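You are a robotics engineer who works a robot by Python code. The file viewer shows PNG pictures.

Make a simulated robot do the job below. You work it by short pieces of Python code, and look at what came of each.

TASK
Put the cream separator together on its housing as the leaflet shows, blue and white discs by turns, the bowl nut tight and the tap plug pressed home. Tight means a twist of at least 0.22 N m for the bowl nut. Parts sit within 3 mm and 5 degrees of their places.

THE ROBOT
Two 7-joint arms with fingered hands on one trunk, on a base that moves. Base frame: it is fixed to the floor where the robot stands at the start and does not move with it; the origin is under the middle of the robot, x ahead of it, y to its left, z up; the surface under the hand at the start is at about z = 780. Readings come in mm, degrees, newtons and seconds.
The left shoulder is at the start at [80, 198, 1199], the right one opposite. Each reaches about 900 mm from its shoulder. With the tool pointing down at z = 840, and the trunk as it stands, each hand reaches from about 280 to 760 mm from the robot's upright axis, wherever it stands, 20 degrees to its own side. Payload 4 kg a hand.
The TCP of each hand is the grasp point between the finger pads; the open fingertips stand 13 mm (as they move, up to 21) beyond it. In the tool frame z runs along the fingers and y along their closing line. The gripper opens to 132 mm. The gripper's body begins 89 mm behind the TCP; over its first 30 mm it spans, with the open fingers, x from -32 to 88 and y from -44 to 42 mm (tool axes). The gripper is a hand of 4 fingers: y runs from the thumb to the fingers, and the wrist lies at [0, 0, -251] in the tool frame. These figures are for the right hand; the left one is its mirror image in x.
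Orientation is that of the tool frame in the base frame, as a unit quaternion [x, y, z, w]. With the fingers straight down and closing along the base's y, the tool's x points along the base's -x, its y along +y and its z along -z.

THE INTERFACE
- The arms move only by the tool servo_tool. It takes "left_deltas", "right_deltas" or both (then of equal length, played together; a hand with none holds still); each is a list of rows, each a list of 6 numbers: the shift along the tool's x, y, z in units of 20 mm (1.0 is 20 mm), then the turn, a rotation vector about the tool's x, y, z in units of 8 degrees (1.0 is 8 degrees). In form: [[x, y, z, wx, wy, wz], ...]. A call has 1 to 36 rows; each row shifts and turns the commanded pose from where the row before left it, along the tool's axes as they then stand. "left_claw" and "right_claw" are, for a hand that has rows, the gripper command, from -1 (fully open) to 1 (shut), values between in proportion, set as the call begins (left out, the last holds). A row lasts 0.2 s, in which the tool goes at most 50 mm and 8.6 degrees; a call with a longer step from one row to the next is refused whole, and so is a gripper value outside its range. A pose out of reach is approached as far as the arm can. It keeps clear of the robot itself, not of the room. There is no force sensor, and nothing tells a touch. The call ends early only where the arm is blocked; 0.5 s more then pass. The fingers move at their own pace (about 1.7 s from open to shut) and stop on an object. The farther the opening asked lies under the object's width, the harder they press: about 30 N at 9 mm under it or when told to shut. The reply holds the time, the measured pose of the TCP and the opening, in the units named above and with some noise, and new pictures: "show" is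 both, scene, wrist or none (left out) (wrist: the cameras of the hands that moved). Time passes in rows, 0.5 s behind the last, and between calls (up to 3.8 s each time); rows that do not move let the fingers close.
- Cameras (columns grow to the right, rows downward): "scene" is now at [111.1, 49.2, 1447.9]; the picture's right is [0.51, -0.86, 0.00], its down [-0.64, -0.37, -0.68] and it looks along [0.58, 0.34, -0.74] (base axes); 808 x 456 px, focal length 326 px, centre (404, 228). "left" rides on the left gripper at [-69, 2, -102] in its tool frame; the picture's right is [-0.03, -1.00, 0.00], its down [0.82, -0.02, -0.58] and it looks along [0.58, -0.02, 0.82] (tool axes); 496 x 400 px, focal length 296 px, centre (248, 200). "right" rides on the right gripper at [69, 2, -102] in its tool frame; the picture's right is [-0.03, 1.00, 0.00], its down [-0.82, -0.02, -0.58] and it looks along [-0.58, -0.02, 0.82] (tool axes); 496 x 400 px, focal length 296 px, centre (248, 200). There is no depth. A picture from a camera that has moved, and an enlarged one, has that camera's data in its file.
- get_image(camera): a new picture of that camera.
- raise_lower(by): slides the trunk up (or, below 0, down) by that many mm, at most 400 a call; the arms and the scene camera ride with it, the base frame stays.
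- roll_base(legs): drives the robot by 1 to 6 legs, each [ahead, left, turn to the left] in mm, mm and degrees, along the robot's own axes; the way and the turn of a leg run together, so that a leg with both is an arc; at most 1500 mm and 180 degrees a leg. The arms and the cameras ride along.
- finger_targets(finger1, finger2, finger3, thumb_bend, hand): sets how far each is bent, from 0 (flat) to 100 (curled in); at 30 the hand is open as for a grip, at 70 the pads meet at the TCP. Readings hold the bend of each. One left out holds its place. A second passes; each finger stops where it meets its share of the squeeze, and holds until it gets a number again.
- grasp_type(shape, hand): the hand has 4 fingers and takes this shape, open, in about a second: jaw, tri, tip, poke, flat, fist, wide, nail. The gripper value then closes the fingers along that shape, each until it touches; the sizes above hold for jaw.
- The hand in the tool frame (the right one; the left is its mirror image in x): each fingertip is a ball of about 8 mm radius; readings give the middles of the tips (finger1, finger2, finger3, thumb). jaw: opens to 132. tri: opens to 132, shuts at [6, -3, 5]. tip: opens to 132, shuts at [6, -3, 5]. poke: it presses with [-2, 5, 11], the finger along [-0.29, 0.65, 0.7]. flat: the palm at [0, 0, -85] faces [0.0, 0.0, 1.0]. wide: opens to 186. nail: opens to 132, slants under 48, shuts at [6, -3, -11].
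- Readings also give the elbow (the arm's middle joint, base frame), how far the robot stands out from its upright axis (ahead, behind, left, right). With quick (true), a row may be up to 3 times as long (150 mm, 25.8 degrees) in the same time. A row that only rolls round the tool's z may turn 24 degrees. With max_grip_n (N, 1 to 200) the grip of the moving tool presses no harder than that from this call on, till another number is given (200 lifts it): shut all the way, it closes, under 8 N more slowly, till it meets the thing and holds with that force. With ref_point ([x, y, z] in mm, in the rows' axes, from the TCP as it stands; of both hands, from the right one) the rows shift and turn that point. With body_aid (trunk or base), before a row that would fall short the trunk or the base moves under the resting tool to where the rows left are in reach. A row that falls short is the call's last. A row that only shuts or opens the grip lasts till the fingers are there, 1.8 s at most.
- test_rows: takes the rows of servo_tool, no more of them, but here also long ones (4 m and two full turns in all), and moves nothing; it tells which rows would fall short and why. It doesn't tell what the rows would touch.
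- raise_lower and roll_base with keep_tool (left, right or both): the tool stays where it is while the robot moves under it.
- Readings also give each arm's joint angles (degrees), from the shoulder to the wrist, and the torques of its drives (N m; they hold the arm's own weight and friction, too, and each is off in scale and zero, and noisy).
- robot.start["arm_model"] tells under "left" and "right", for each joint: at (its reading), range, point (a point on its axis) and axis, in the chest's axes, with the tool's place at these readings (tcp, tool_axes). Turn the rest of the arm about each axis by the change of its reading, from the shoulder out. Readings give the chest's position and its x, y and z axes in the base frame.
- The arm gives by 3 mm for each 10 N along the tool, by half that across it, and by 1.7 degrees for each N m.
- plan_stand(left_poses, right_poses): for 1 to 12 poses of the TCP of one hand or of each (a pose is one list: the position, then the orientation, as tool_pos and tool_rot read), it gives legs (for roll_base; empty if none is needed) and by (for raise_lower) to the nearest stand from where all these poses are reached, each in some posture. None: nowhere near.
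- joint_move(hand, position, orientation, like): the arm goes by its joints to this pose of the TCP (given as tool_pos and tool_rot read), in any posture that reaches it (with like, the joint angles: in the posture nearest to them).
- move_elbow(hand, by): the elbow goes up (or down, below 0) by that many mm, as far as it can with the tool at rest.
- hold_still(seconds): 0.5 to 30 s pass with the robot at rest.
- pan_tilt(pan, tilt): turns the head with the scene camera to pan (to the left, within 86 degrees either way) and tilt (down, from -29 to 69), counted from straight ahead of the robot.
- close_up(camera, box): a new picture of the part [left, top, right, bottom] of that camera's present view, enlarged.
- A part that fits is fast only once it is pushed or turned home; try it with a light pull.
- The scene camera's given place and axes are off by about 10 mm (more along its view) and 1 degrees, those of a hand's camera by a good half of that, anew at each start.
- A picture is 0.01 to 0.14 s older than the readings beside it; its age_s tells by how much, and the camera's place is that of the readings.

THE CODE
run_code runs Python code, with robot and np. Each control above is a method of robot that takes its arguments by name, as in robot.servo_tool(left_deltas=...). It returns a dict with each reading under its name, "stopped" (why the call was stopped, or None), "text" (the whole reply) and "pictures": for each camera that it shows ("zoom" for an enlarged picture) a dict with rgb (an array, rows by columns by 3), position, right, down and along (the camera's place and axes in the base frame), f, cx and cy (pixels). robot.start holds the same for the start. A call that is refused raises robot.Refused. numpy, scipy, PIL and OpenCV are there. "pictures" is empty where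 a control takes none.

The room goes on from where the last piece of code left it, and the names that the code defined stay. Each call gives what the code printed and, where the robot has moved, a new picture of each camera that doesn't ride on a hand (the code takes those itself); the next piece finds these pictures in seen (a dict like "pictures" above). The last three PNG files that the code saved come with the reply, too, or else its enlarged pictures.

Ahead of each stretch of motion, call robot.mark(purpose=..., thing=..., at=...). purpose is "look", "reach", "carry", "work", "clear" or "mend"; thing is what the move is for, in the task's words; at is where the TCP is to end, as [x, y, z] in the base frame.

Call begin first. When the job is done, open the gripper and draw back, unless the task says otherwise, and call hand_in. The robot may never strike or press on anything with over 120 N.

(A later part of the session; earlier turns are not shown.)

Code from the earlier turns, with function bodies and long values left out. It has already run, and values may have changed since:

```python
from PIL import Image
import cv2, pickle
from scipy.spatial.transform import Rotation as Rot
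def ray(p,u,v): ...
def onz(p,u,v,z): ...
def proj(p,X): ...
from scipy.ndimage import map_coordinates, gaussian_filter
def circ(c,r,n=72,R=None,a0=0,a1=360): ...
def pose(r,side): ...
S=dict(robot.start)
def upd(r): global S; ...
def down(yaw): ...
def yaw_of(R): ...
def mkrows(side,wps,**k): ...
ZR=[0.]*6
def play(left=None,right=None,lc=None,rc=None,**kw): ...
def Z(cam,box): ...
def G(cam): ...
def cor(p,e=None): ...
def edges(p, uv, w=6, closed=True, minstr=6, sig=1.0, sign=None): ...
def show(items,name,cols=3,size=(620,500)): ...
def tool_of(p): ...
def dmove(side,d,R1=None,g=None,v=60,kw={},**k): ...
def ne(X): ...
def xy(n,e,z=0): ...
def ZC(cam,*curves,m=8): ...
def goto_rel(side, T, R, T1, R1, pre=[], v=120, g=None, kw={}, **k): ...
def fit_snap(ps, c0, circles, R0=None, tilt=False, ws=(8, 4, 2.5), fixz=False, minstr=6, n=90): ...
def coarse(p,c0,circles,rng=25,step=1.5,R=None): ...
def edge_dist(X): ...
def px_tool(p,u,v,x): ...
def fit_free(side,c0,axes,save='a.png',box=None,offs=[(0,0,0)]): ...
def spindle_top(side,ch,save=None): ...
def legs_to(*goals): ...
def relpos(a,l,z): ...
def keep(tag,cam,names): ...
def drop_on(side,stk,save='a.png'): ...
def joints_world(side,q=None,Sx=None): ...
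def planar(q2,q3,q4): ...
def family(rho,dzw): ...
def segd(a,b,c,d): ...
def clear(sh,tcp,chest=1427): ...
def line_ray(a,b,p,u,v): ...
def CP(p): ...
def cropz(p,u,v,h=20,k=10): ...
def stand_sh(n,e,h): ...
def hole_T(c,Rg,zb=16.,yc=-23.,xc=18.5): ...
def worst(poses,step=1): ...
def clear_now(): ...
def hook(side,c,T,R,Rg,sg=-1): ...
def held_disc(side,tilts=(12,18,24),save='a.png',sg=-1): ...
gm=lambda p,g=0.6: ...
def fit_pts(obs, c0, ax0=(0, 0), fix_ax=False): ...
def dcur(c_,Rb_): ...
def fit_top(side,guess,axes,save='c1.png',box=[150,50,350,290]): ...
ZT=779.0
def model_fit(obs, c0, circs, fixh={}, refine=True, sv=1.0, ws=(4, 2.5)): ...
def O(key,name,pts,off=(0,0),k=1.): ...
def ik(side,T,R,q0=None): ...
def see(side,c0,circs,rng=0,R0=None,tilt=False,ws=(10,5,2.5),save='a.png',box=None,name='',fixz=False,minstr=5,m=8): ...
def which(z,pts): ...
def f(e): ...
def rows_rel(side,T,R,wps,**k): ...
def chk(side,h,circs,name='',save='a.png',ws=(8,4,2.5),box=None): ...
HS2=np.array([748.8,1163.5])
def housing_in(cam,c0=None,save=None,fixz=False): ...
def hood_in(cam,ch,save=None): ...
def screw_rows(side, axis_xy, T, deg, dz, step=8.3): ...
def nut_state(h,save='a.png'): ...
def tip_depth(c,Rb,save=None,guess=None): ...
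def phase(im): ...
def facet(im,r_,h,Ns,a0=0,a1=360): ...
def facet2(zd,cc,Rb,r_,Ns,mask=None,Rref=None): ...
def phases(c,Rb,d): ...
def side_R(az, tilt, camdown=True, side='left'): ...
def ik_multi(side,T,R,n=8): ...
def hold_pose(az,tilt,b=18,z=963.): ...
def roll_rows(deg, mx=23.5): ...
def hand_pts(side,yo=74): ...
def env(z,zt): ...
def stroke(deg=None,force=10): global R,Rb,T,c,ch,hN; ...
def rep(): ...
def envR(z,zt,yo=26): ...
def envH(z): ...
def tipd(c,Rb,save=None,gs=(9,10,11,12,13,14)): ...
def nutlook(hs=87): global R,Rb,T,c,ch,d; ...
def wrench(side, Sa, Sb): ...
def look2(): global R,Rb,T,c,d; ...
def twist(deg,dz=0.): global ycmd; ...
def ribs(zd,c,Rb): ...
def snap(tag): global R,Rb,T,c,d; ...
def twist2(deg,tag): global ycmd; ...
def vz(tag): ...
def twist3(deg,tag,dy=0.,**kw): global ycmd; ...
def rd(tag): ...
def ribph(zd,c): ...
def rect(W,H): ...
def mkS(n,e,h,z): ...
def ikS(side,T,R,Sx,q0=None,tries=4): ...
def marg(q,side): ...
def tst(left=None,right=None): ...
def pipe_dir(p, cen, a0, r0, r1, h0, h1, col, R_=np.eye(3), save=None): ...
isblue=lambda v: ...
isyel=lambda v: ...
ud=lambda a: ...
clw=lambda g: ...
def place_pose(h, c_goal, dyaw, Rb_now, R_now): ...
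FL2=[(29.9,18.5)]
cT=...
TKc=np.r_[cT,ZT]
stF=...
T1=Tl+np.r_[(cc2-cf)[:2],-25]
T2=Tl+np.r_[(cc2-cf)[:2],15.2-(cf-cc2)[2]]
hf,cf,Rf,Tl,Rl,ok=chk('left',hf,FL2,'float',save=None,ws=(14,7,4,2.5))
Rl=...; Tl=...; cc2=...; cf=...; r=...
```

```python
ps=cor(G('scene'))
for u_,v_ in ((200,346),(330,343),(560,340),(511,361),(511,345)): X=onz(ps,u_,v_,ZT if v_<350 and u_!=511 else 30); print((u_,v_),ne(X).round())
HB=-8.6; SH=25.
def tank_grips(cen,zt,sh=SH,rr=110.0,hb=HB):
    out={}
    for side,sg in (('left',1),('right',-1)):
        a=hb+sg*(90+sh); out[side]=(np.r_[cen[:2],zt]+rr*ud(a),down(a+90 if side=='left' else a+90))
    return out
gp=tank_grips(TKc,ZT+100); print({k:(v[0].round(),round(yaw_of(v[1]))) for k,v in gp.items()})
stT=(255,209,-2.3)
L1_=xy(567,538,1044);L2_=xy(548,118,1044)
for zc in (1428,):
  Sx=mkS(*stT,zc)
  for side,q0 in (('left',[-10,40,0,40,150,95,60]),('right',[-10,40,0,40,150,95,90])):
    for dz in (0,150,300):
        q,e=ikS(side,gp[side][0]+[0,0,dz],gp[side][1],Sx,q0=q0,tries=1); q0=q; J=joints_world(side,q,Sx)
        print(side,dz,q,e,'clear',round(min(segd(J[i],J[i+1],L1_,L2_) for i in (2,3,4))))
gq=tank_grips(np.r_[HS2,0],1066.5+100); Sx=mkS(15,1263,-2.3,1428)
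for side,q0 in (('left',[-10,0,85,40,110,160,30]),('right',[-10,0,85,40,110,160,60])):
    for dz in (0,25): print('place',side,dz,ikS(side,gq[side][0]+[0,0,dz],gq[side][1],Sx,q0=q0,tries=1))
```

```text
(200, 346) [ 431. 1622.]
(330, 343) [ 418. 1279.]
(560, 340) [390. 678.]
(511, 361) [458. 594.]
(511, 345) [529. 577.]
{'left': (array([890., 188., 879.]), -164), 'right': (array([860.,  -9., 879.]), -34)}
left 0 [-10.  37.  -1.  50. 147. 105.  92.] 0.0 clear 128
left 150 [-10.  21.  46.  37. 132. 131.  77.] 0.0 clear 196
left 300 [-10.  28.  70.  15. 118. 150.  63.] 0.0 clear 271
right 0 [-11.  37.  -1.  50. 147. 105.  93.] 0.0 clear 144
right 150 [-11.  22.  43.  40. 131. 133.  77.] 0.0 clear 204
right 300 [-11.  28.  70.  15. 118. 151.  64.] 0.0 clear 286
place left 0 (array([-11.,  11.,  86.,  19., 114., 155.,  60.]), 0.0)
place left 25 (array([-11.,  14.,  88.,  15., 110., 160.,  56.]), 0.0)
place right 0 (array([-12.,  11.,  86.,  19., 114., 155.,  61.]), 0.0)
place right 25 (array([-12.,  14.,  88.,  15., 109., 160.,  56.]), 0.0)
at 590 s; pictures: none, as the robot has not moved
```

```python
h_=S['robot x, y, heading'][2]; Tl,Rl=pose(S,'left'); Tr,Rr=pose(S,'right')
rowsL=mkrows('left',[(relpos(595,100,1122),down(h_+205))]); rowsR=mkrows('right',[(relpos(595,-100,1122),down(h_-25))])
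if tst(rowsL,rowsR):
    robot.mark(purpose='reach',thing='tank',at=[float(x) for x in gp['right'][0]])
    r=play(left=rowsL,right=rowsR,lc=clw(52),rc=clw(52)); rep()
    r=upd(robot.roll_base(legs=legs_to((100,275,-2.3),stT))); print(r['stopped']); rep()
    print(S['robot x, y, heading'],ne(np.r_[S['robot x, y, heading'][:2],0]))
    show([(G('left'),[],[]),(G('right'),[],[])],'b.png',cols=2,size=(744,600))
```

```text
14 rows: every row is in reach
t 593.6 R [792.6, 883.1, 1122.6] gap 51.6 q7 63.8 tq [-1.81, 19.82, 19.31, 8.33, -0.04, 0.2, -0.13] [[18.3, 33.6, 4.9], [-18.3, 34.0, 5.2], [-18.0, -34.0, 5.5], [18.4, -33.6, 5.1]]
   L [825.8, 1082.5, 1121.3] 52.0 [[-18.9, 32.8, 4.1], [17.3, 34.0, 6.3], [17.7, -34.5, 5.5], [-18.5, -34.1, 5.0]] [0.6, 22.77, 9.63, 5.13, -0.05, -0.03, -0.45] [228.1, 1072.9, 1433.7]
None
t 600.3 R [854.4, -6.6, 1123.5] gap 51.6 q7 63.3 tq [-3.07, 18.19, 18.78, 7.22, -0.13, 0.18, -0.15] [[18.3, 33.6, 4.9], [-18.3, 34.0, 5.2], [-18.0, -34.0, 5.5], [18.4, -33.6, 5.1]]
   L [885.6, 193.2, 1123.7] 52.0 [[-18.9, 32.8, 4.1], [17.3, 34.0, 6.3], [17.7, -34.5, 5.5], [-18.5, -34.1, 5.0]] [0.23, 22.3, 9.77, 5.46, -0.14, 0.05, -0.45] [285.2, 174.3, 1433.3]
[282.4, 173.1, -8.2] [261.7 203. ]
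at 600 s; pictures: scene, b.png
```

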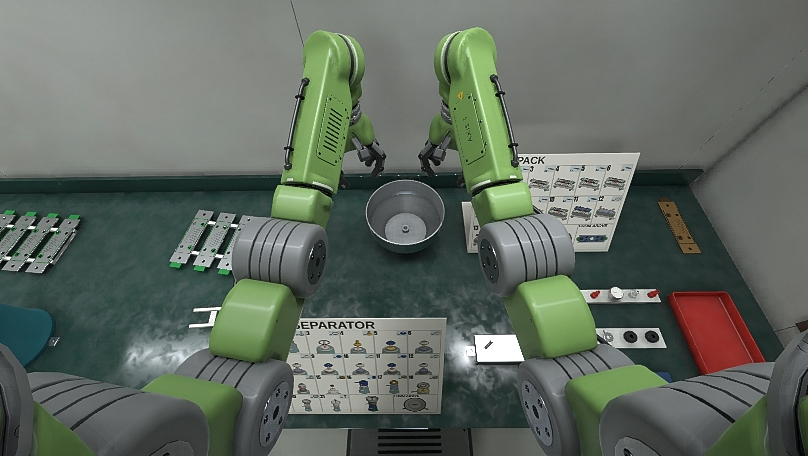

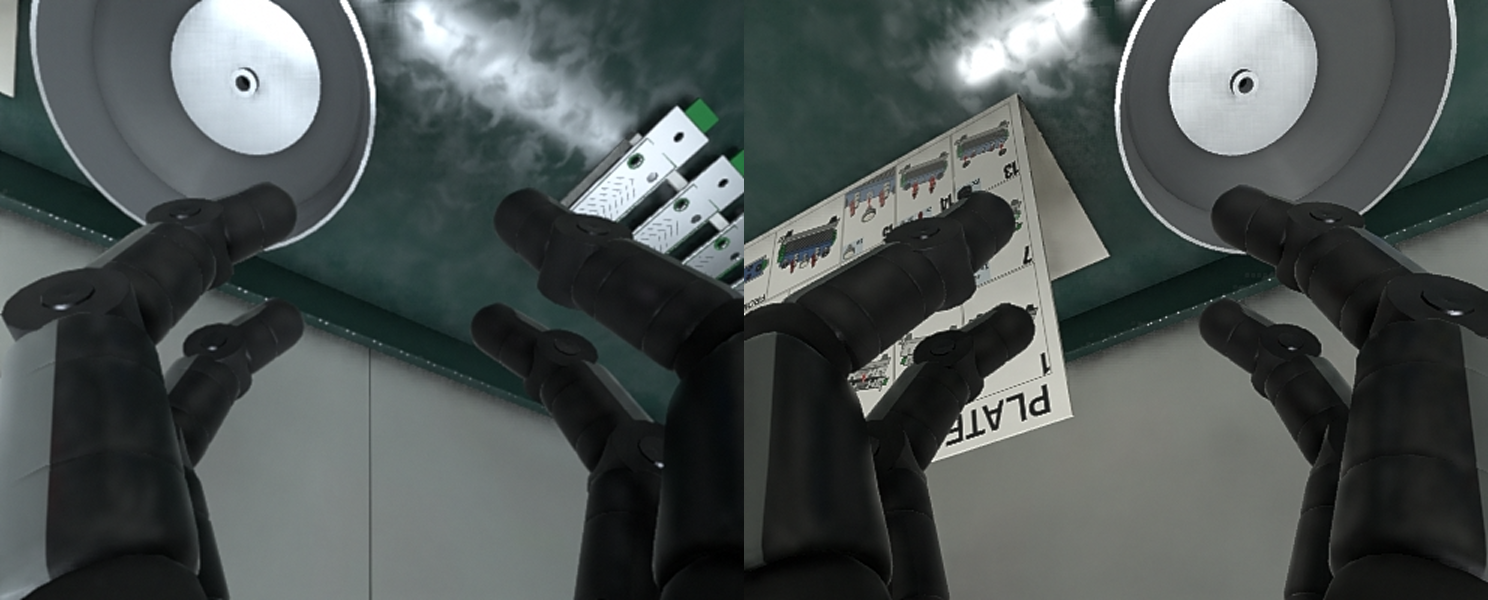

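```python
zT=ZC('scene',circ(TKc+[0,0,120],118),circ(TKc,80)); zR=Z('right',[235,0,496,210]); zL=Z('left',[5,0,266,210])
def samp(p,r_,h,w=8,a0=0,a1=360):
    q=cor(p); return edges(q,proj(q,circ(TKc+[0,0,h],r_,60,None,a0,a1)),w,closed=a1-a0>=360,minstr=6)
def rimpts(p,w=9):
    # both edges of the bright rim band
    q=cor(p); im=gaussian_filter(p['rgb'].astype(float).mean(2),0.8); o=[];i_=[]
    for a in np.arange(0,360,5):
        rs=np.linspace(104,119,121); uv=proj(q,TKc+[0,0,119.6]+rs[:,None]*ud(a)); H_,W_=im.shape
        if uv.min()<2 or uv[:,0].max()>W_-3 or uv[:,1].max()>H_-3: continue
        v=map_coordinates(im,[uv[:,1]-.5,uv[:,0]-.5],order=1); g=np.gradient(gaussian_filter(v,1.5)); a_,b_=np.argmax(g),np.argmin(g)
        if 12<b_-a_<45 and g[a_]>1.2 and g[b_]<-1.2: i_.append(uv[a_]); o.append(uv[b_])
    return np.array(o),np.array(i_)
obs=[]
for p_ in (zT,zR,zL):
    o,i_=rimpts(p_); print(len(o))
    if len(o)>5: obs+=[(p_,'rimo',o),(p_,'rimi',i_)]
    obs+=[(p_,'floor',samp(p_,65,10,10))]
cT2,TK2=model_fit(obs,cT,{'rimo':(113,120),'rimi':(110,120),'floor':(65,10)},refine=False)
cur=[circ([*cT2,ZT+h],r_,100) for r_,h in TK2.values()]+[circ([*cT2,ZT+24],11,30),circ([*cT2,ZT+24],6.6,20)]
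show([(gm(p_),[],cur) for p_ in (zT,zR,zL)],'a.png',cols=2,size=(808,600))
pr=cor(G('right')); ps=cor(G('scene'))
A_=onz(pr,(1017-744)/1.5,94/1.5,ZT); print('leaf2 front-left',A_,ne(A_))
o,d_=ray(pr,(1073-744)/1.5,416/1.5); B_=onz(pr,(1073-744)/1.5,416/1.5,1044); print('leaf2 top-left',B_,ne(B_))
zlf=Z('scene',[285,360,450,420]); Image.fromarray(cv2.resize(gm(zlf,0.7)['rgb'],None,fx=2,fy=2,interpolation=cv2.INTER_CUBIC)).save('b.png')
```

```text
72
39
39
centre [919.8  82.6] {'rimo': (112.8, 120.4), 'rimi': (109.6, 120.4), 'floor': (64.9, 10.4)} res 0.13 dv [[-0.2, 0.3, -0.2], [-0.4, 0.1, -0.5], [2.1, -0.6, 3.7]]
leaf2 front-left [812.8 -92.3 779. ] [818.   -2.6]
leaf2 top-left [ 960.6 -113.  1044. ] [967.2  -6.9]
at 600 s; pictures: a.png, b.png
```

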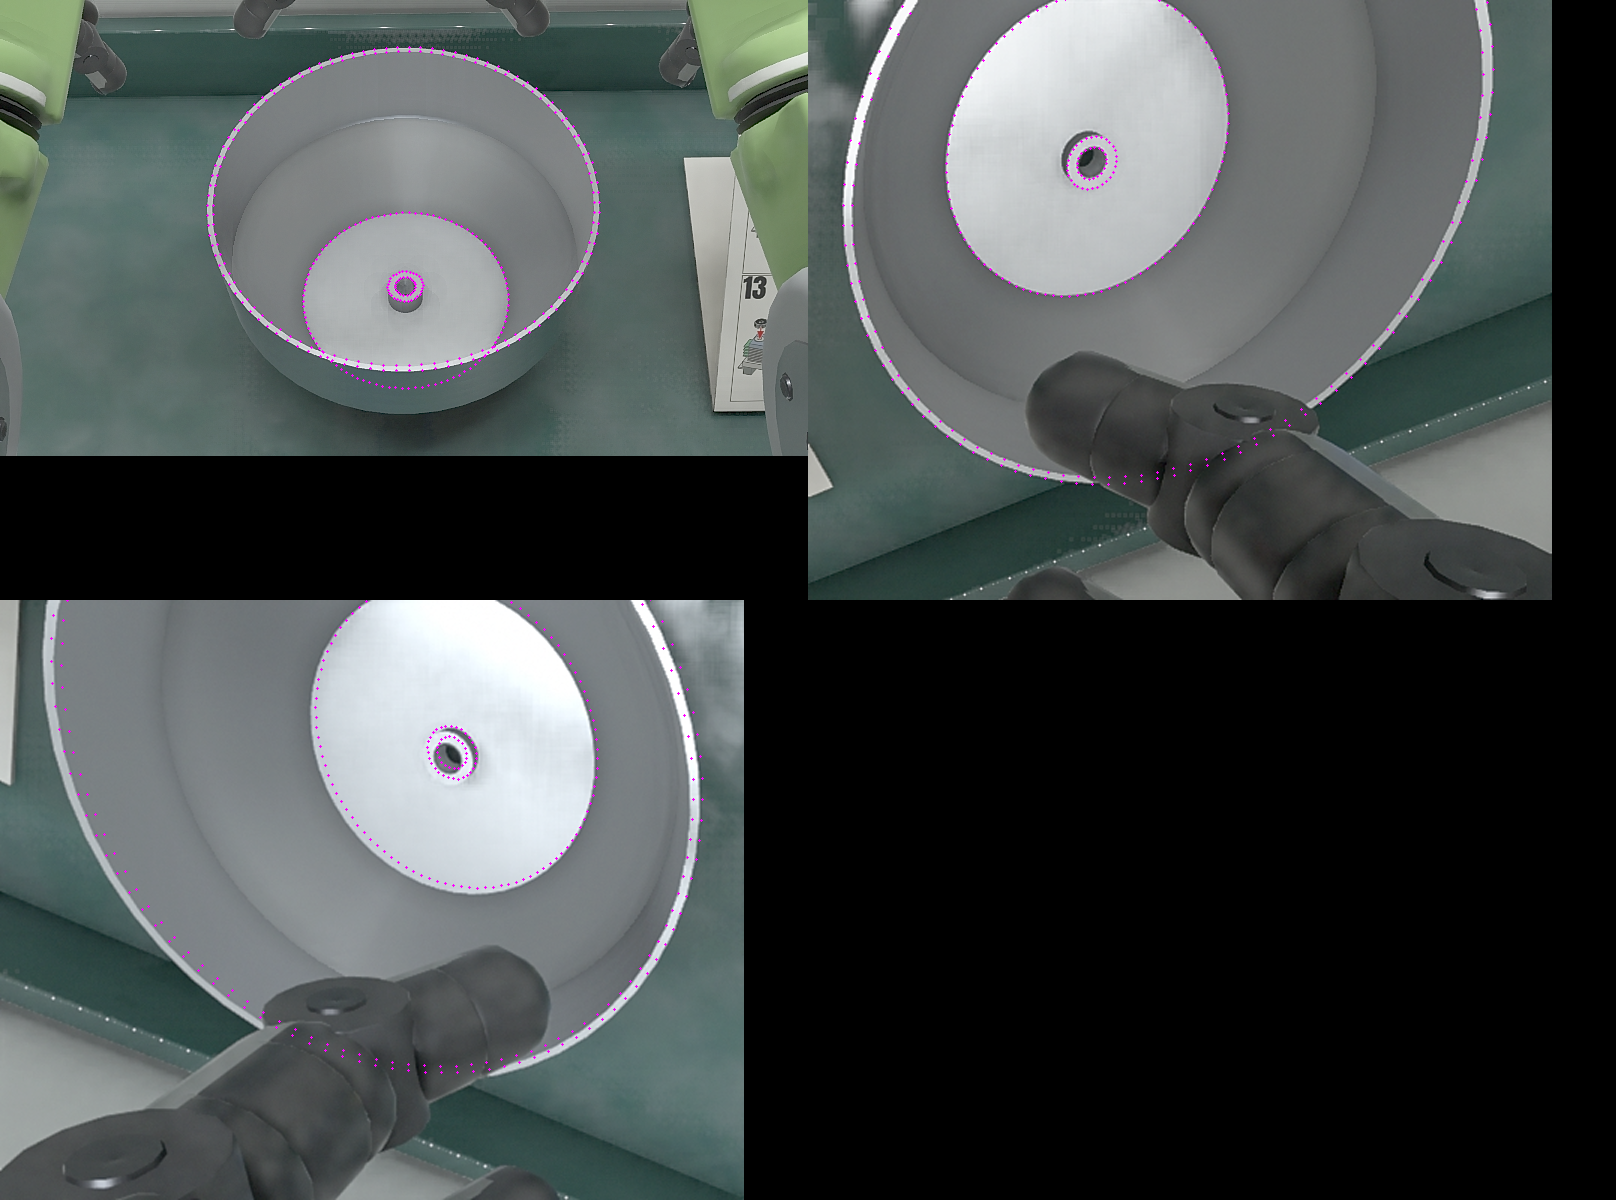

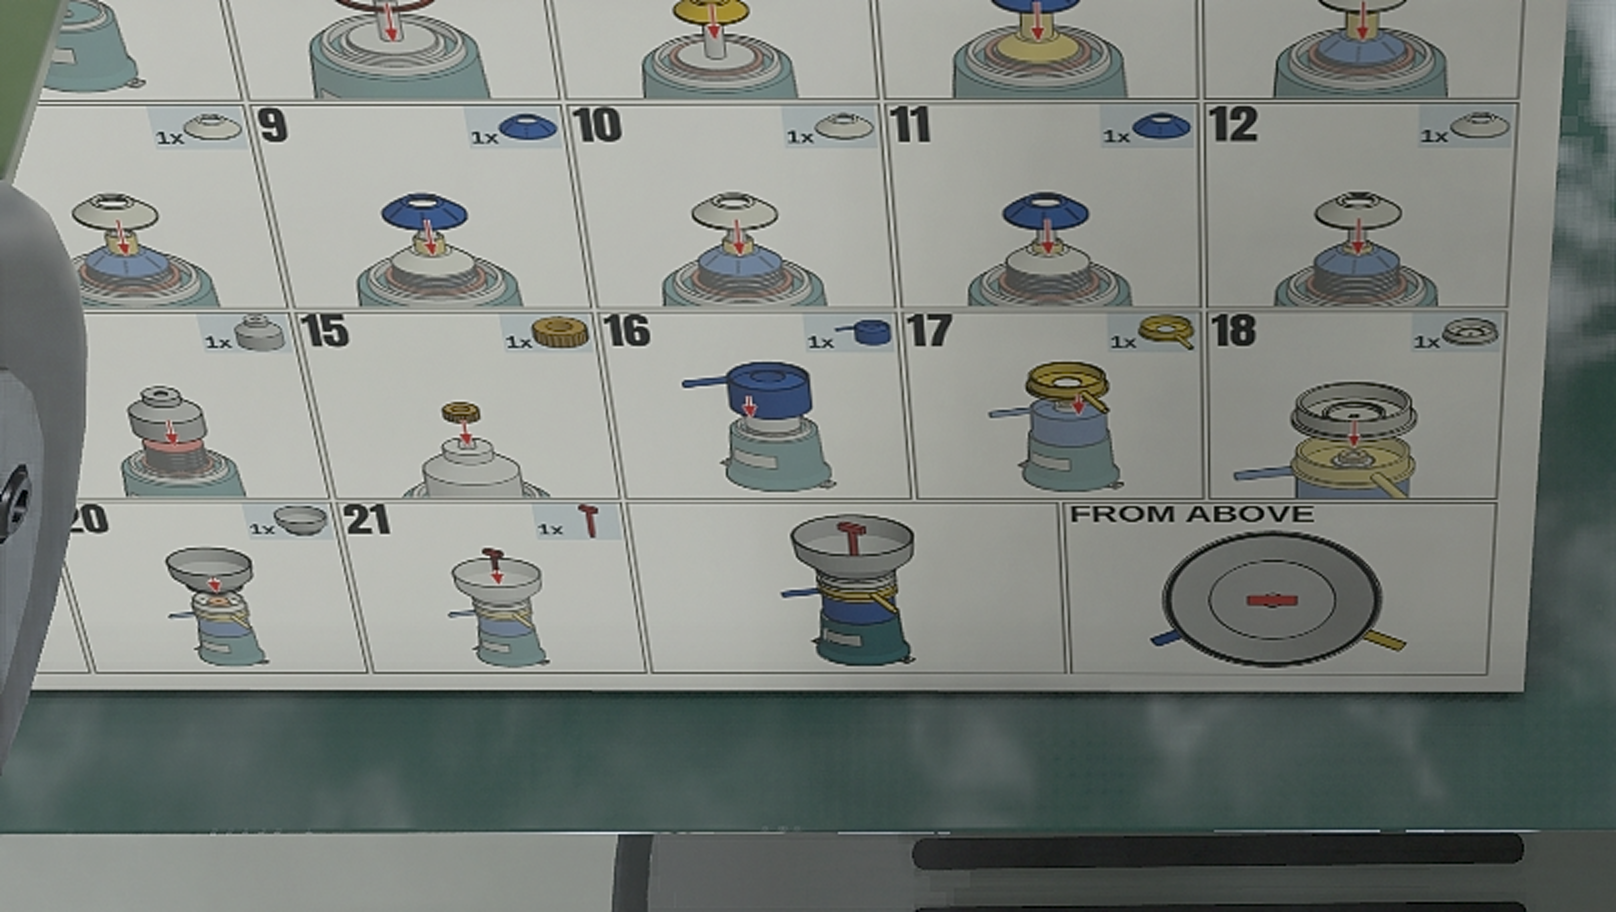

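```python
TKc=np.r_[cT2,ZT]; TANK=[(112.8,120.4),(109.6,120.4),(64.9,10.4),(11,24),(6.6,24)]
gp=tank_grips(TKc,ZT+100.4,rr=107.7)
rowsL=mkrows('left',[(gp['left'][0]+[0,0,50],gp['left'][1]),(gp['left'][0],gp['left'][1],80)],blend=15.); rowsR=mkrows('right',[(gp['right'][0]+[0,0,50],gp['right'][1]),(gp['right'][0],gp['right'][1],80)],blend=15.)
def tank_in(side,c0,R0=None,tilt=False,rng=4):
    zd=Z(side,[0,0,496,400]); T_,R_=tool_of(zd); c_=coarse(zd,np.array(c0,float),TANK[:3],rng,1.0) if rng else c0
    c_,Rb_,e,g=fit_snap(zd,c_,TANK[:3],R0=R0,tilt=tilt,ws=(4,3,2),minstr=4,n=160); v=R_.T@(c_-T_)
    print(side,'tank',c_.round(1),'err %.2f n %d'%(e,sum(len(x[1]) for x in g)),'in tool',v.round(1),'tilt',np.degrees(Rb_[:2,2]).round(1)); return c_,Rb_,T_,R_,(zd,[x[1] for x in g],[])
if tst(rowsL,rowsR):
    robot.mark(purpose='reach',thing='tank',at=[float(x) for x in gp['right'][0]])
    r=play(left=rowsL,right=rowsR); rep()
    a=tank_in('left',TKc); b=tank_in('right',TKc); show([a[4],b[4]],'a.png',cols=2,size=(744,600))
```

```text
10 rows: every row is in reach
t 603.3 R [859.0, -6.6, 881.0] gap 51.7 q7 93.8 tq [-2.06, 18.71, 17.65, 8.65, -0.13, 0.26, -0.2] [[18.3, 33.6, 4.9], [-18.3, 34.0, 5.2], [-18.0, -34.0, 5.5], [18.4, -33.6, 5.1]]
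   L [887.6, 185.9, 880.9] 52.1 [[-18.9, 32.8, 4.1], [17.3, 34.0, 6.3], [17.7, -34.5, 5.5], [-18.5, -34.1, 5.0]] [0.47, 23.02, 8.9, 5.03, -0.04, 0.0, -0.39] [284.9, 176.0, 1432.2]
left tank [921.5  82.5 780.6] err 0.14 n 163 in tool [  2.8 107.5 100.4] tilt [0. 0.]
right tank [920.7  83.1 777.9] err 0.19 n 163 in tool [ -2.1 109.4 101.4] tilt [0. 0.]
at 603 s; pictures: scene, a.png
```

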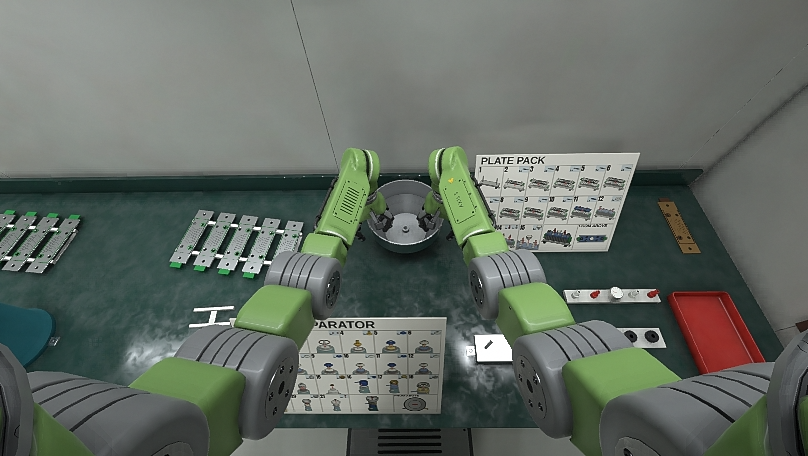

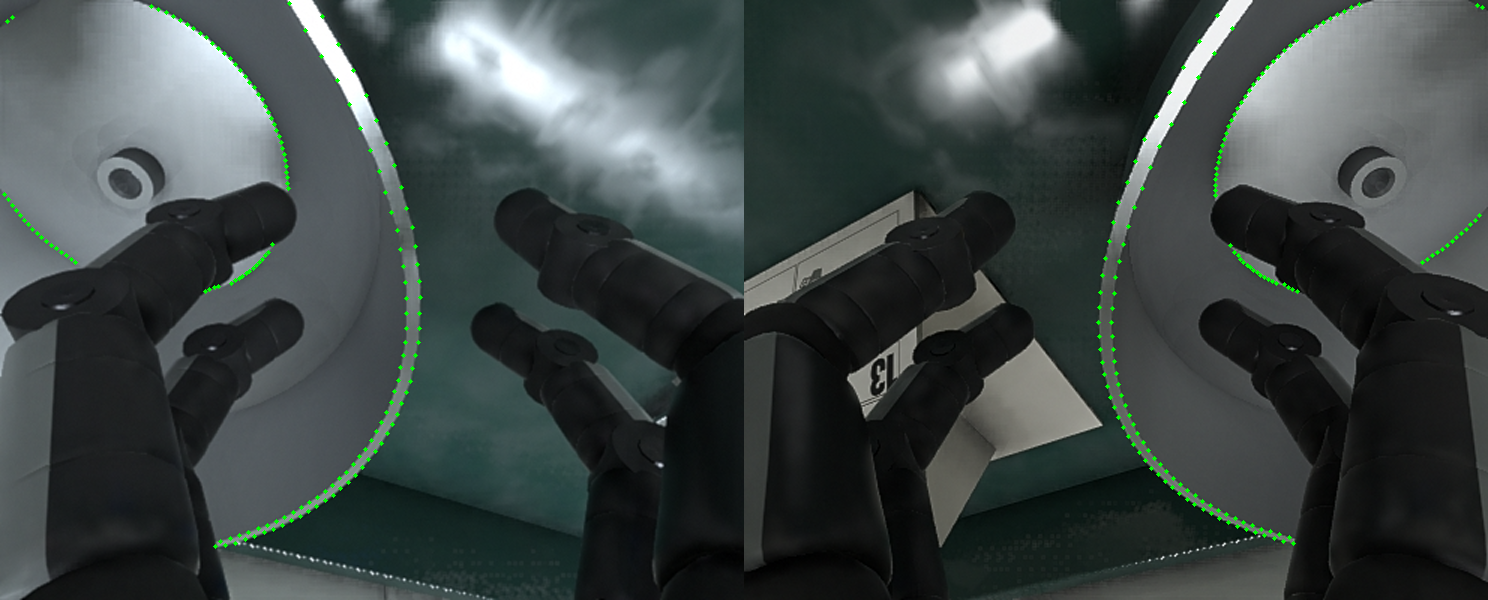

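```python
ps=[G('scene'),G('left'),G('right')]
show([(p,[],[]) for p in ps],'v.png',cols=3,size=(660,500))
```

```text
at 603 s; pictures: v.png
```

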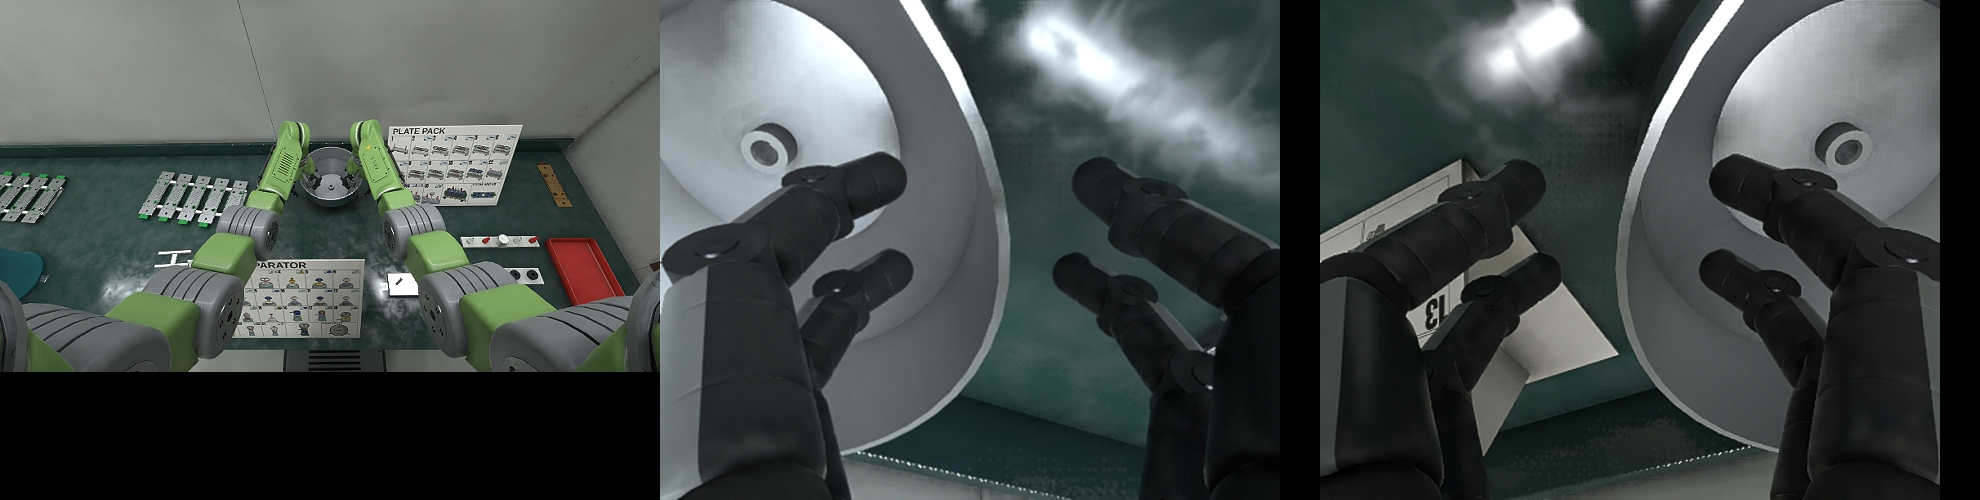

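```python
robot.mark(purpose='reach',thing='tank',at=[float(x) for x in S['right_tool_pos']])
Sa_=dict(S)
r=play(left=[ZR,ZR],right=[[-1.5/20,1.5/20,0.5/20,0,0,0],ZR],lc=1,rc=1,max_grip_n=14)
rep()
for sd in ('left','right'):
    print(sd,S[sd+'_bend'],wrench(sd,Sa_,S).round(2))
its=[]
for sd in ('left','right'):
    c_,Rb_,T_,R_,it=tank_in(sd,TKc); its.append(it)
show(its,'v.png',cols=2,size=(700,560))
```

```text
t 604.8 R [861.6, -6.6, 880.9] gap 10.0 q7 94.1 tq [-2.3, 19.31, 17.3, 8.28, 0.0, 0.24, -0.18] [[18.2, 15.4, 5.3], [-17.6, 11.2, 6.4], [-17.9, -15.2, 5.2], [18.7, -12.7, 5.6]]
   L [886.8, 184.2, 880.2] 10.7 [[-17.4, 11.8, 6.1], [17.7, 11.4, 6.5], [18.1, -14.7, 5.7], [-19.1, -15.8, 5.7]] [1.05, 22.7, 8.8, 5.07, -0.03, -0.02, -0.44] [284.7, 176.0, 1432.2]
left [67.0, 68.0, 66.0, 66.0] [ 0.3 -1.2  0.   0.3  0.1  0.1]
right [66.0, 68.0, 66.0, 67.0] [-2.8 -0.6  1.6  0.  -0.6  0. ]
left tank [922.2  82.1 779.7] err 0.23 n 149 in tool [  3.8 106.6 100.1] tilt [0. 0.]
right tank [920.4  82.8 777.8] err 0.12 n 141 in tool [ -0.1 107.1 101.8] tilt [0. 0.]
at 605 s; pictures: scene, v.png
```

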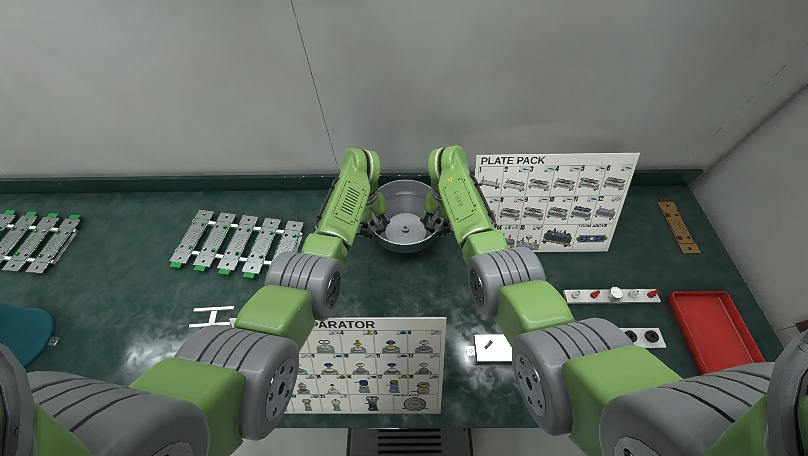

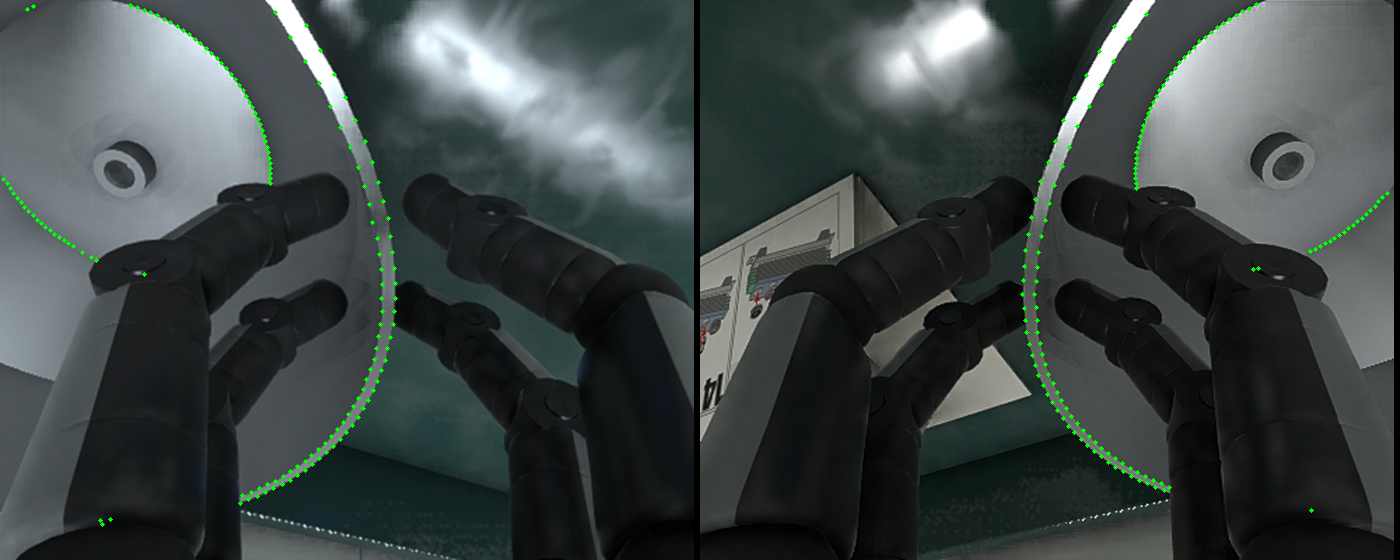

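```python
r=robot.get_image(camera='left'); print({k:v for k,v in r.items() if k not in('pictures',)})
r=upd(robot.hold_still(seconds=0.5)); rep()
for sd in ('left','right'):
    print(sd,S[sd+'_bend'],wrench(sd,Sa_,S).round(2))
its=[]
for sd in ('left','right'):
    c_,Rb_,T_,R_,it=tank_in(sd,TKc); its.append(it)
show(its,'v.png',cols=2,size=(700,560))
```

```text
{'stopped': None, 'text': 'taken', 'taken': ''}
t 605.6 R [861.9, -5.3, 880.5] gap 0.1 q7 94.1 tq [-1.17, 19.05, 16.67, 8.31, -0.44, 0.2, -0.14] [[18.1, 7.9, 5.6], [-17.9, 8.3, 4.9], [-17.6, -5.5, 5.0], [18.9, -8.0, 4.8]]
   L [887.0, 183.8, 879.7] 0.2 [[-17.7, 7.0, 6.1], [18.7, 4.4, 5.7], [18.2, -9.1, 4.6], [-18.7, -6.4, 4.9]] [1.51, 22.1, 9.0, 5.05, -0.65, -0.03, -0.38] [285.2, 176.2, 1432.2]
left [70.0, 71.0, 69.0, 69.0] [ 2.4 -3.  -1.5  0.1  0.5 -0. ]
right [70.0, 70.0, 71.0, 70.0] [-2.   1.4  1.5 -0.1 -0.6  0.1]
left tank [922.4  81.5 779.3] err 0.25 n 156 in tool [  3.9 106.6 100.2] tilt [0. 0.]
right tank [920.4  82.7 776.9] err 0.17 n 145 in tool [ -0.2 107.  102.1] tilt [0. 0.]
at 606 s; pictures: scene, v.png
```

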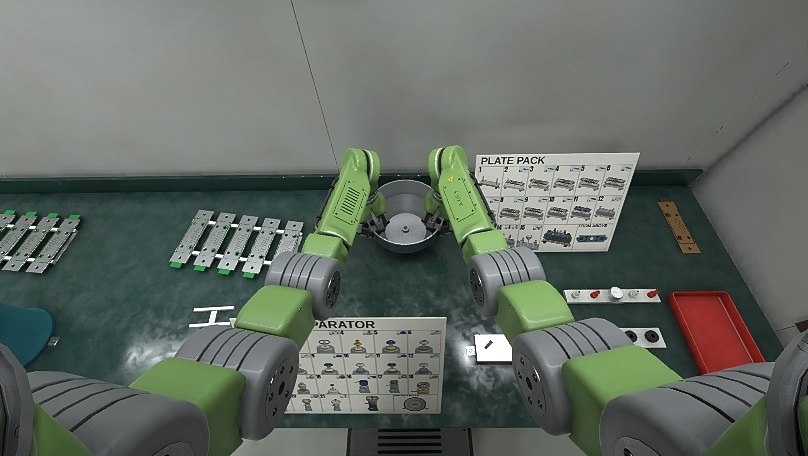

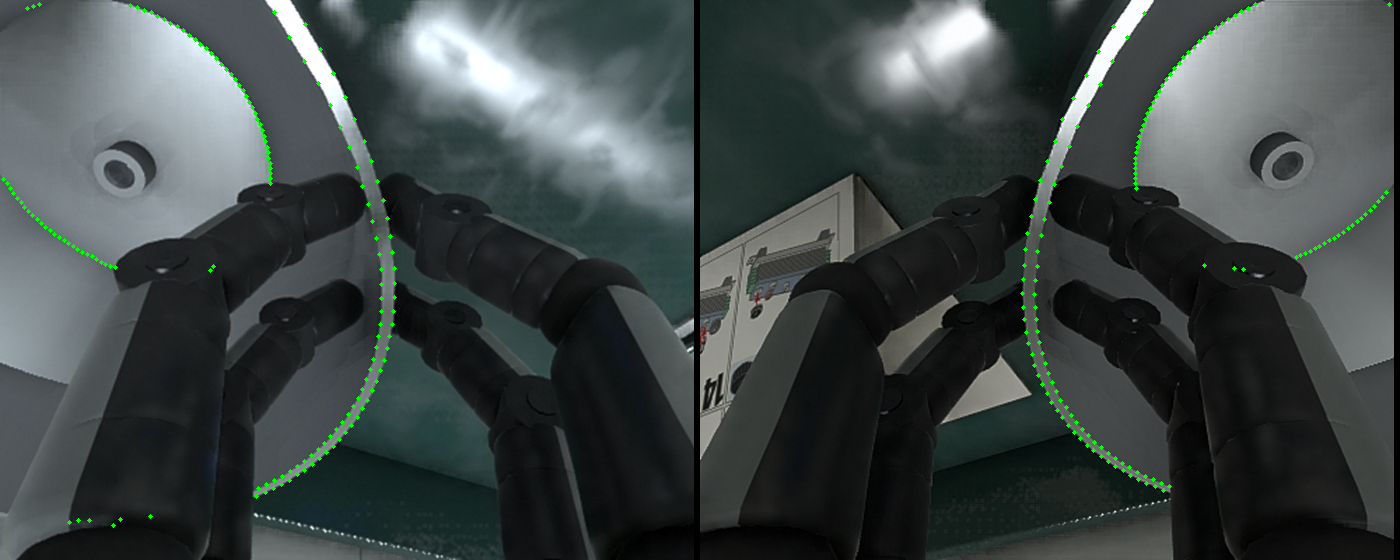

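```python
TL,RL=pose(S,'left'); TR,RR=pose(S,'right')
robot.mark(purpose='carry',thing='tank',at=[float(TR[0]),float(TR[1]),1188.])
Sg=dict(S)
l=mkrows('left',[(TL+[0,0,30],RL,50)]); r_=mkrows('right',[(TR+[0,0,30],RR,50)])
play(left=l,right=r_); rep()
for sd in ('left','right'):
    print(sd,S[sd+'_bend'],wrench(sd,Sg,S).round(2))
its=[]
for sd in ('left','right'):
    c_,Rb_,T_,R_,it=tank_in(sd,TKc+[0,0,30],tilt=True); its.append(it)
show(its,'v.png',cols=2,size=(700,560))
```

```text
t 607.1 R [861.2, -6.0, 909.3] gap 0.1 q7 90.4 tq [-0.62, 22.4, 19.02, 10.03, -0.5, -0.14, -0.07] [[18.1, 7.9, 5.6], [-17.9, 8.3, 4.9], [-17.6, -5.5, 5.0], [18.7, -6.0, 5.5]]
   L [888.1, 184.0, 908.4] 0.2 [[-17.9, 5.9, 5.1], [18.7, 4.4, 5.7], [18.2, -9.1, 4.6], [-19.1, -6.9, 4.3]] [2.29, 25.67, 9.92, 5.64, -0.87, -0.23, -0.46] [286.3, 175.1, 1433.1]
left [71.0, 71.0, 69.0, 70.0] [-5.7  0.4 -1.8 -0.3 -1.3  0.1]
right [70.0, 70.0, 71.0, 71.0] [-2.7  0.7 -3.7 -0.1 -0.2  0.1]
left tank [925.9  82.9 806.4] err 0.31 n 69 in tool [  7.8 107.  102.2] tilt [-0.5  0.1]
right tank [915.4  83.6 809.4] err 0.14 n 66 in tool [  3.5 104.2  98.8] tilt [ 0.9 -0.5]
at 607 s; pictures: scene, v.png
```

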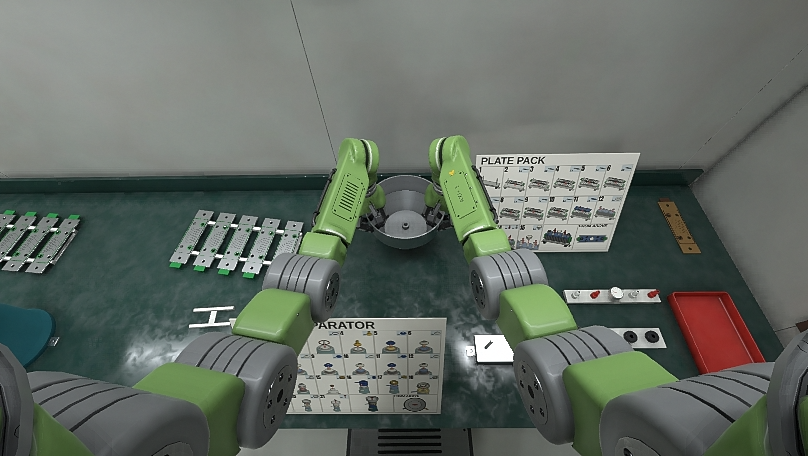

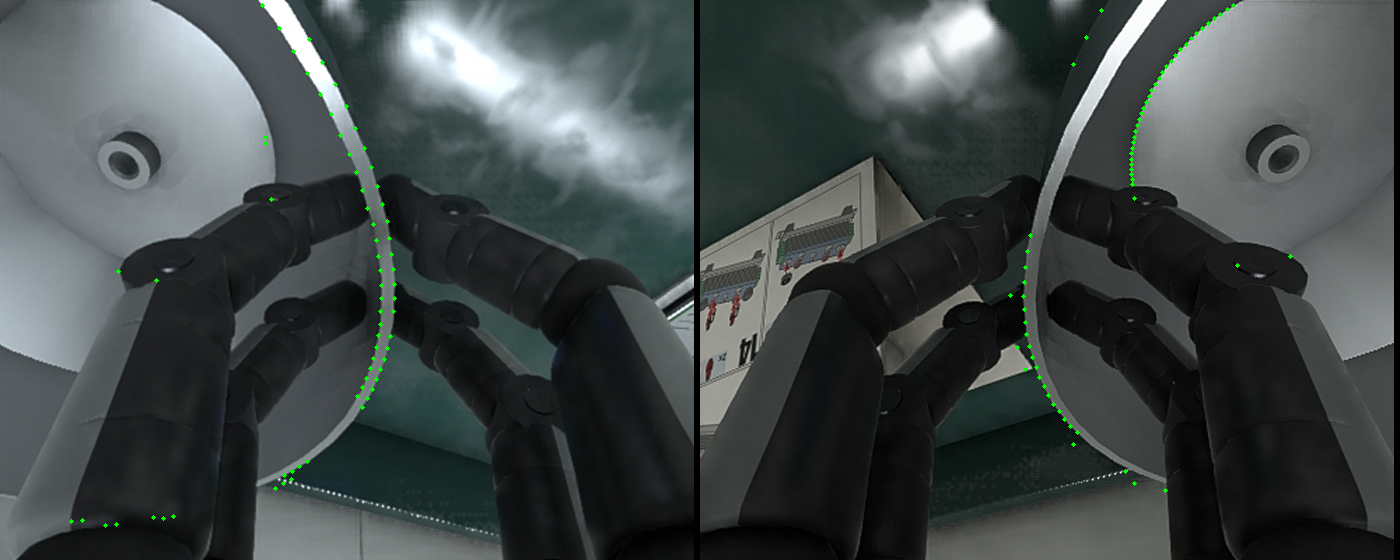

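```python
zs=Z('scene',[340,160,470,260]); Image.fromarray(zs['rgb']).save('v.png'); print(zs['rgb'].shape)
```

```text
(456, 808, 3)
at 607 s; pictures: v.png
```

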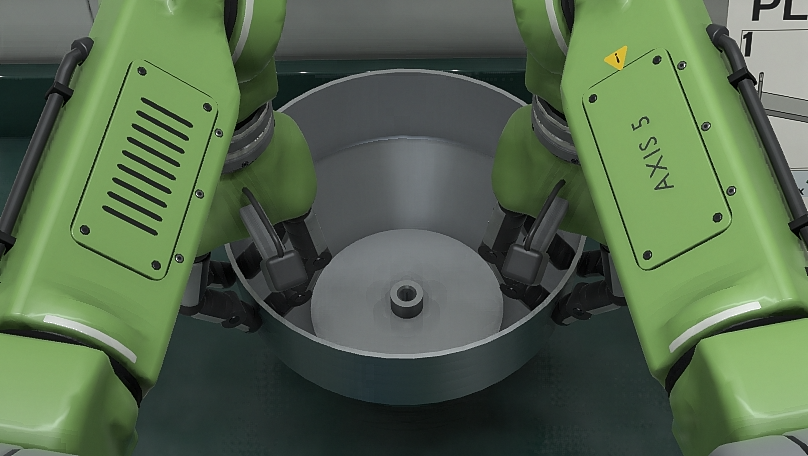

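```python
def gmap(p,s=1.5):
    im=gaussian_filter(p['rgb'].astype(float),(s,s,0)); gy,gx=np.gradient(im,axis=(0,1)); return np.sqrt(np.sqrt((gx**2+gy**2).sum(2)))
def tank_fit(p,cs,Rs,circs=None,ws=(3,2),verbose=True):
    circs=circs or TANK
    q=cor(p); Gm=gmap(p); H,W=Gm.shape; best=(-1,)
    for c,R in zip(cs,Rs):
        uv=proj(q,np.vstack([circ(c+R[:,2]*h,r,int(20+r),R) for r,h in circs])); ok=(uv[:,0]>0)&(uv[:,0]<W-1)&(uv[:,1]>0)&(uv[:,1]<H-1)
        s=Gm[uv[ok,1].astype(int),uv[ok,0].astype(int)].sum()
        if s>best[0]: best=(s,c,R)
    c,R,e,g=fit_snap(p,best[1],circs,R0=best[2],tilt=True,ws=ws,minstr=4,n=140)
    if verbose: print(p['cam'],'tank',c.round(1),'rim',(c+R[:,2]*120.4).round(1),'tilt',np.degrees(R[:2,2]).round(1),'err %.2f n %d'%(e,sum(len(x[1]) for x in g)))
    return c,R,(p,[x[1] for x in g],[])
def tank_now(c_rel=None):
    TL,RL=pose(S,'left'); TR,RR=pose(S,'right'); mid=(TL+TR)/2; ax=(TL-TR)/np.linalg.norm(TL-TR); fw=np.cross(ax,[0,0,1.]); fw/=np.linalg.norm(fw)
    cs=[];Rs=[]
    for t in np.arange(-2,14,1.):
        R=Rot.from_rotvec(ax*np.radians(t)).as_matrix()
        for dx in (-3,-1.5,0,1.5,3):
            for dy in (-3,-1.5,0,1.5,3):
                for dz in (-2,0,2):
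                    cs.append(mid+R@(fw*(45.5+dx)+ax*dy+[0,0,-101+dz])); Rs.append(R)
    return cs,Rs,mid,ax,fw
cs,Rs,mid,ax,fw=tank_now(); print(mid,ax,fw)
its=[]
for p in (Z('left',[0,0,496,400]),Z('right',[0,0,496,400]),zs):
    c,R,it=tank_fit(p,cs,Rs); its.append(it)
show(its,'v.png',cols=3,size=(660,530))
```

```text
[874.7  89.  908.8] [ 0.1  1.  -0. ] [ 1.  -0.1  0. ]
left tank [917.6  83.1 806.5] rim [923.2  82.4 926.8] tilt [ 2.7 -0.3] err 0.16 n 403
right tank [915.9  84.  804.8] rim [921.8  83.  925.1] tilt [ 2.8 -0.5] err 0.12 n 390
scene tank [915.   83.7 804.4] rim [920.8  82.9 924.7] tilt [ 2.8 -0.4] err 0.13 n 575
at 607 s; pictures: v.png
```

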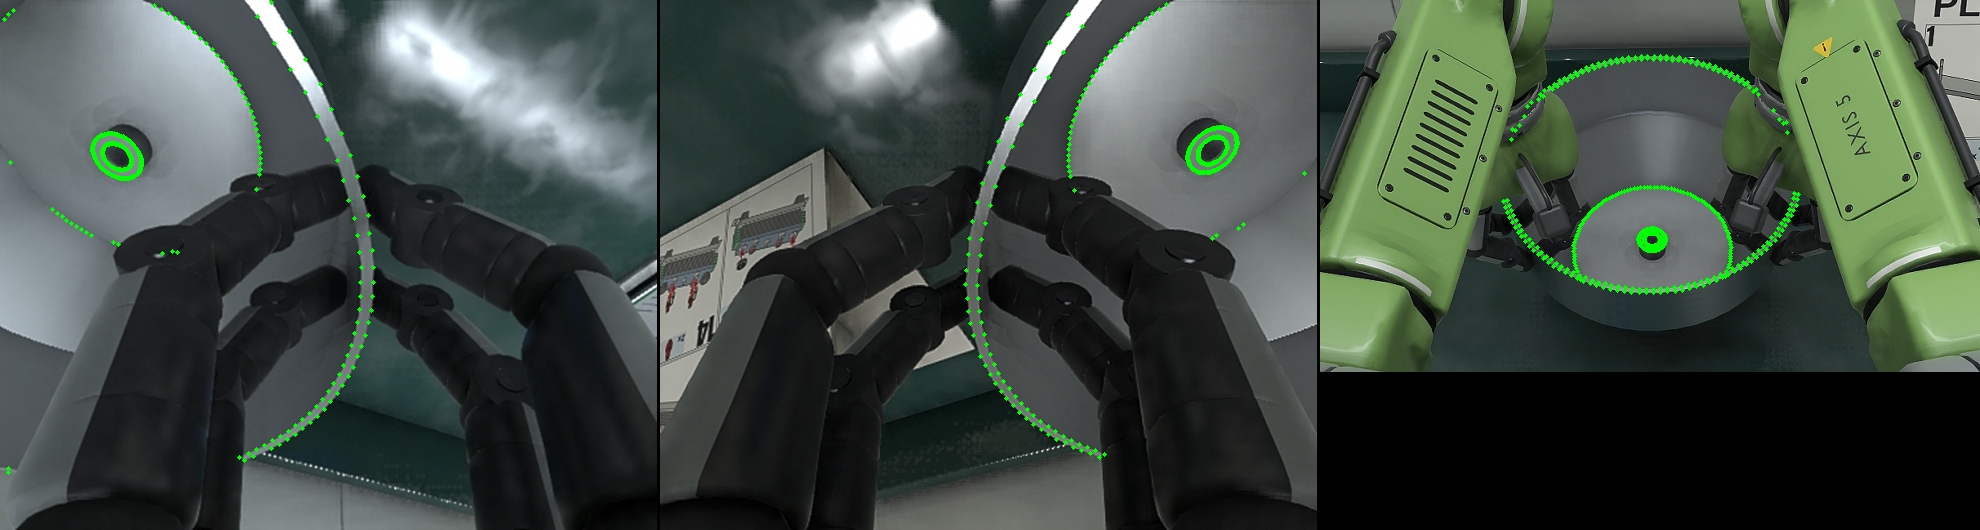

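```python
upd(robot.hold_still(seconds=2)); rep()
cs,Rs,mid,ax,fw=tank_now()
for p in (Z('right',[0,0,496,400]),Z('scene',[340,160,470,260])):
    c,R,it=tank_fit(p,cs,Rs)
for sd in ('left','right'):
    T,R=pose(S,sd); print(sd,T,np.degrees(R[:2,2]).round(1),yaw_of(R),wrench(sd,Sg,S).round(2))
```

```text
t 609.1 R [861.1, -6.0, 909.0] gap 0.1 q7 90.5 tq [-0.02, 22.55, 19.86, 9.49, -0.63, -0.15, -0.09] [[18.1, 7.9, 5.6], [-17.9, 8.3, 4.9], [-17.6, -5.5, 5.0], [18.7, -6.0, 5.5]]
   L [887.9, 184.0, 908.1] 0.2 [[-17.9, 5.9, 5.1], [18.7, 4.4, 5.7], [18.2, -9.1, 4.6], [-19.1, -6.9, 4.3]] [2.26, 25.26, 10.34, 6.25, -0.82, -0.3, -0.41] [286.2, 175.2, 1433.1]
right tank [915.8  84.  804.6] rim [921.8  82.9 924.8] tilt [ 2.9 -0.5] err 0.12 n 389
scene tank [914.7  83.6 804.6] rim [920.6  82.8 924.8] tilt [ 2.8 -0.4] err 0.12 n 576
left [887.9 184.  908.1] [-0.5 -0.1] -163.67523867689138 [-3.7 -0.2 -2.6 -0.  -0.6  0. ]
right [861.1  -6.  909. ] [-0.2  0.2] -33.244889759739145 [-3.4  1.8 -4.1 -0.3 -0.5  0.1]
at 609 s; pictures: scene, 1782_zoom.png, 1783_zoom.png
```

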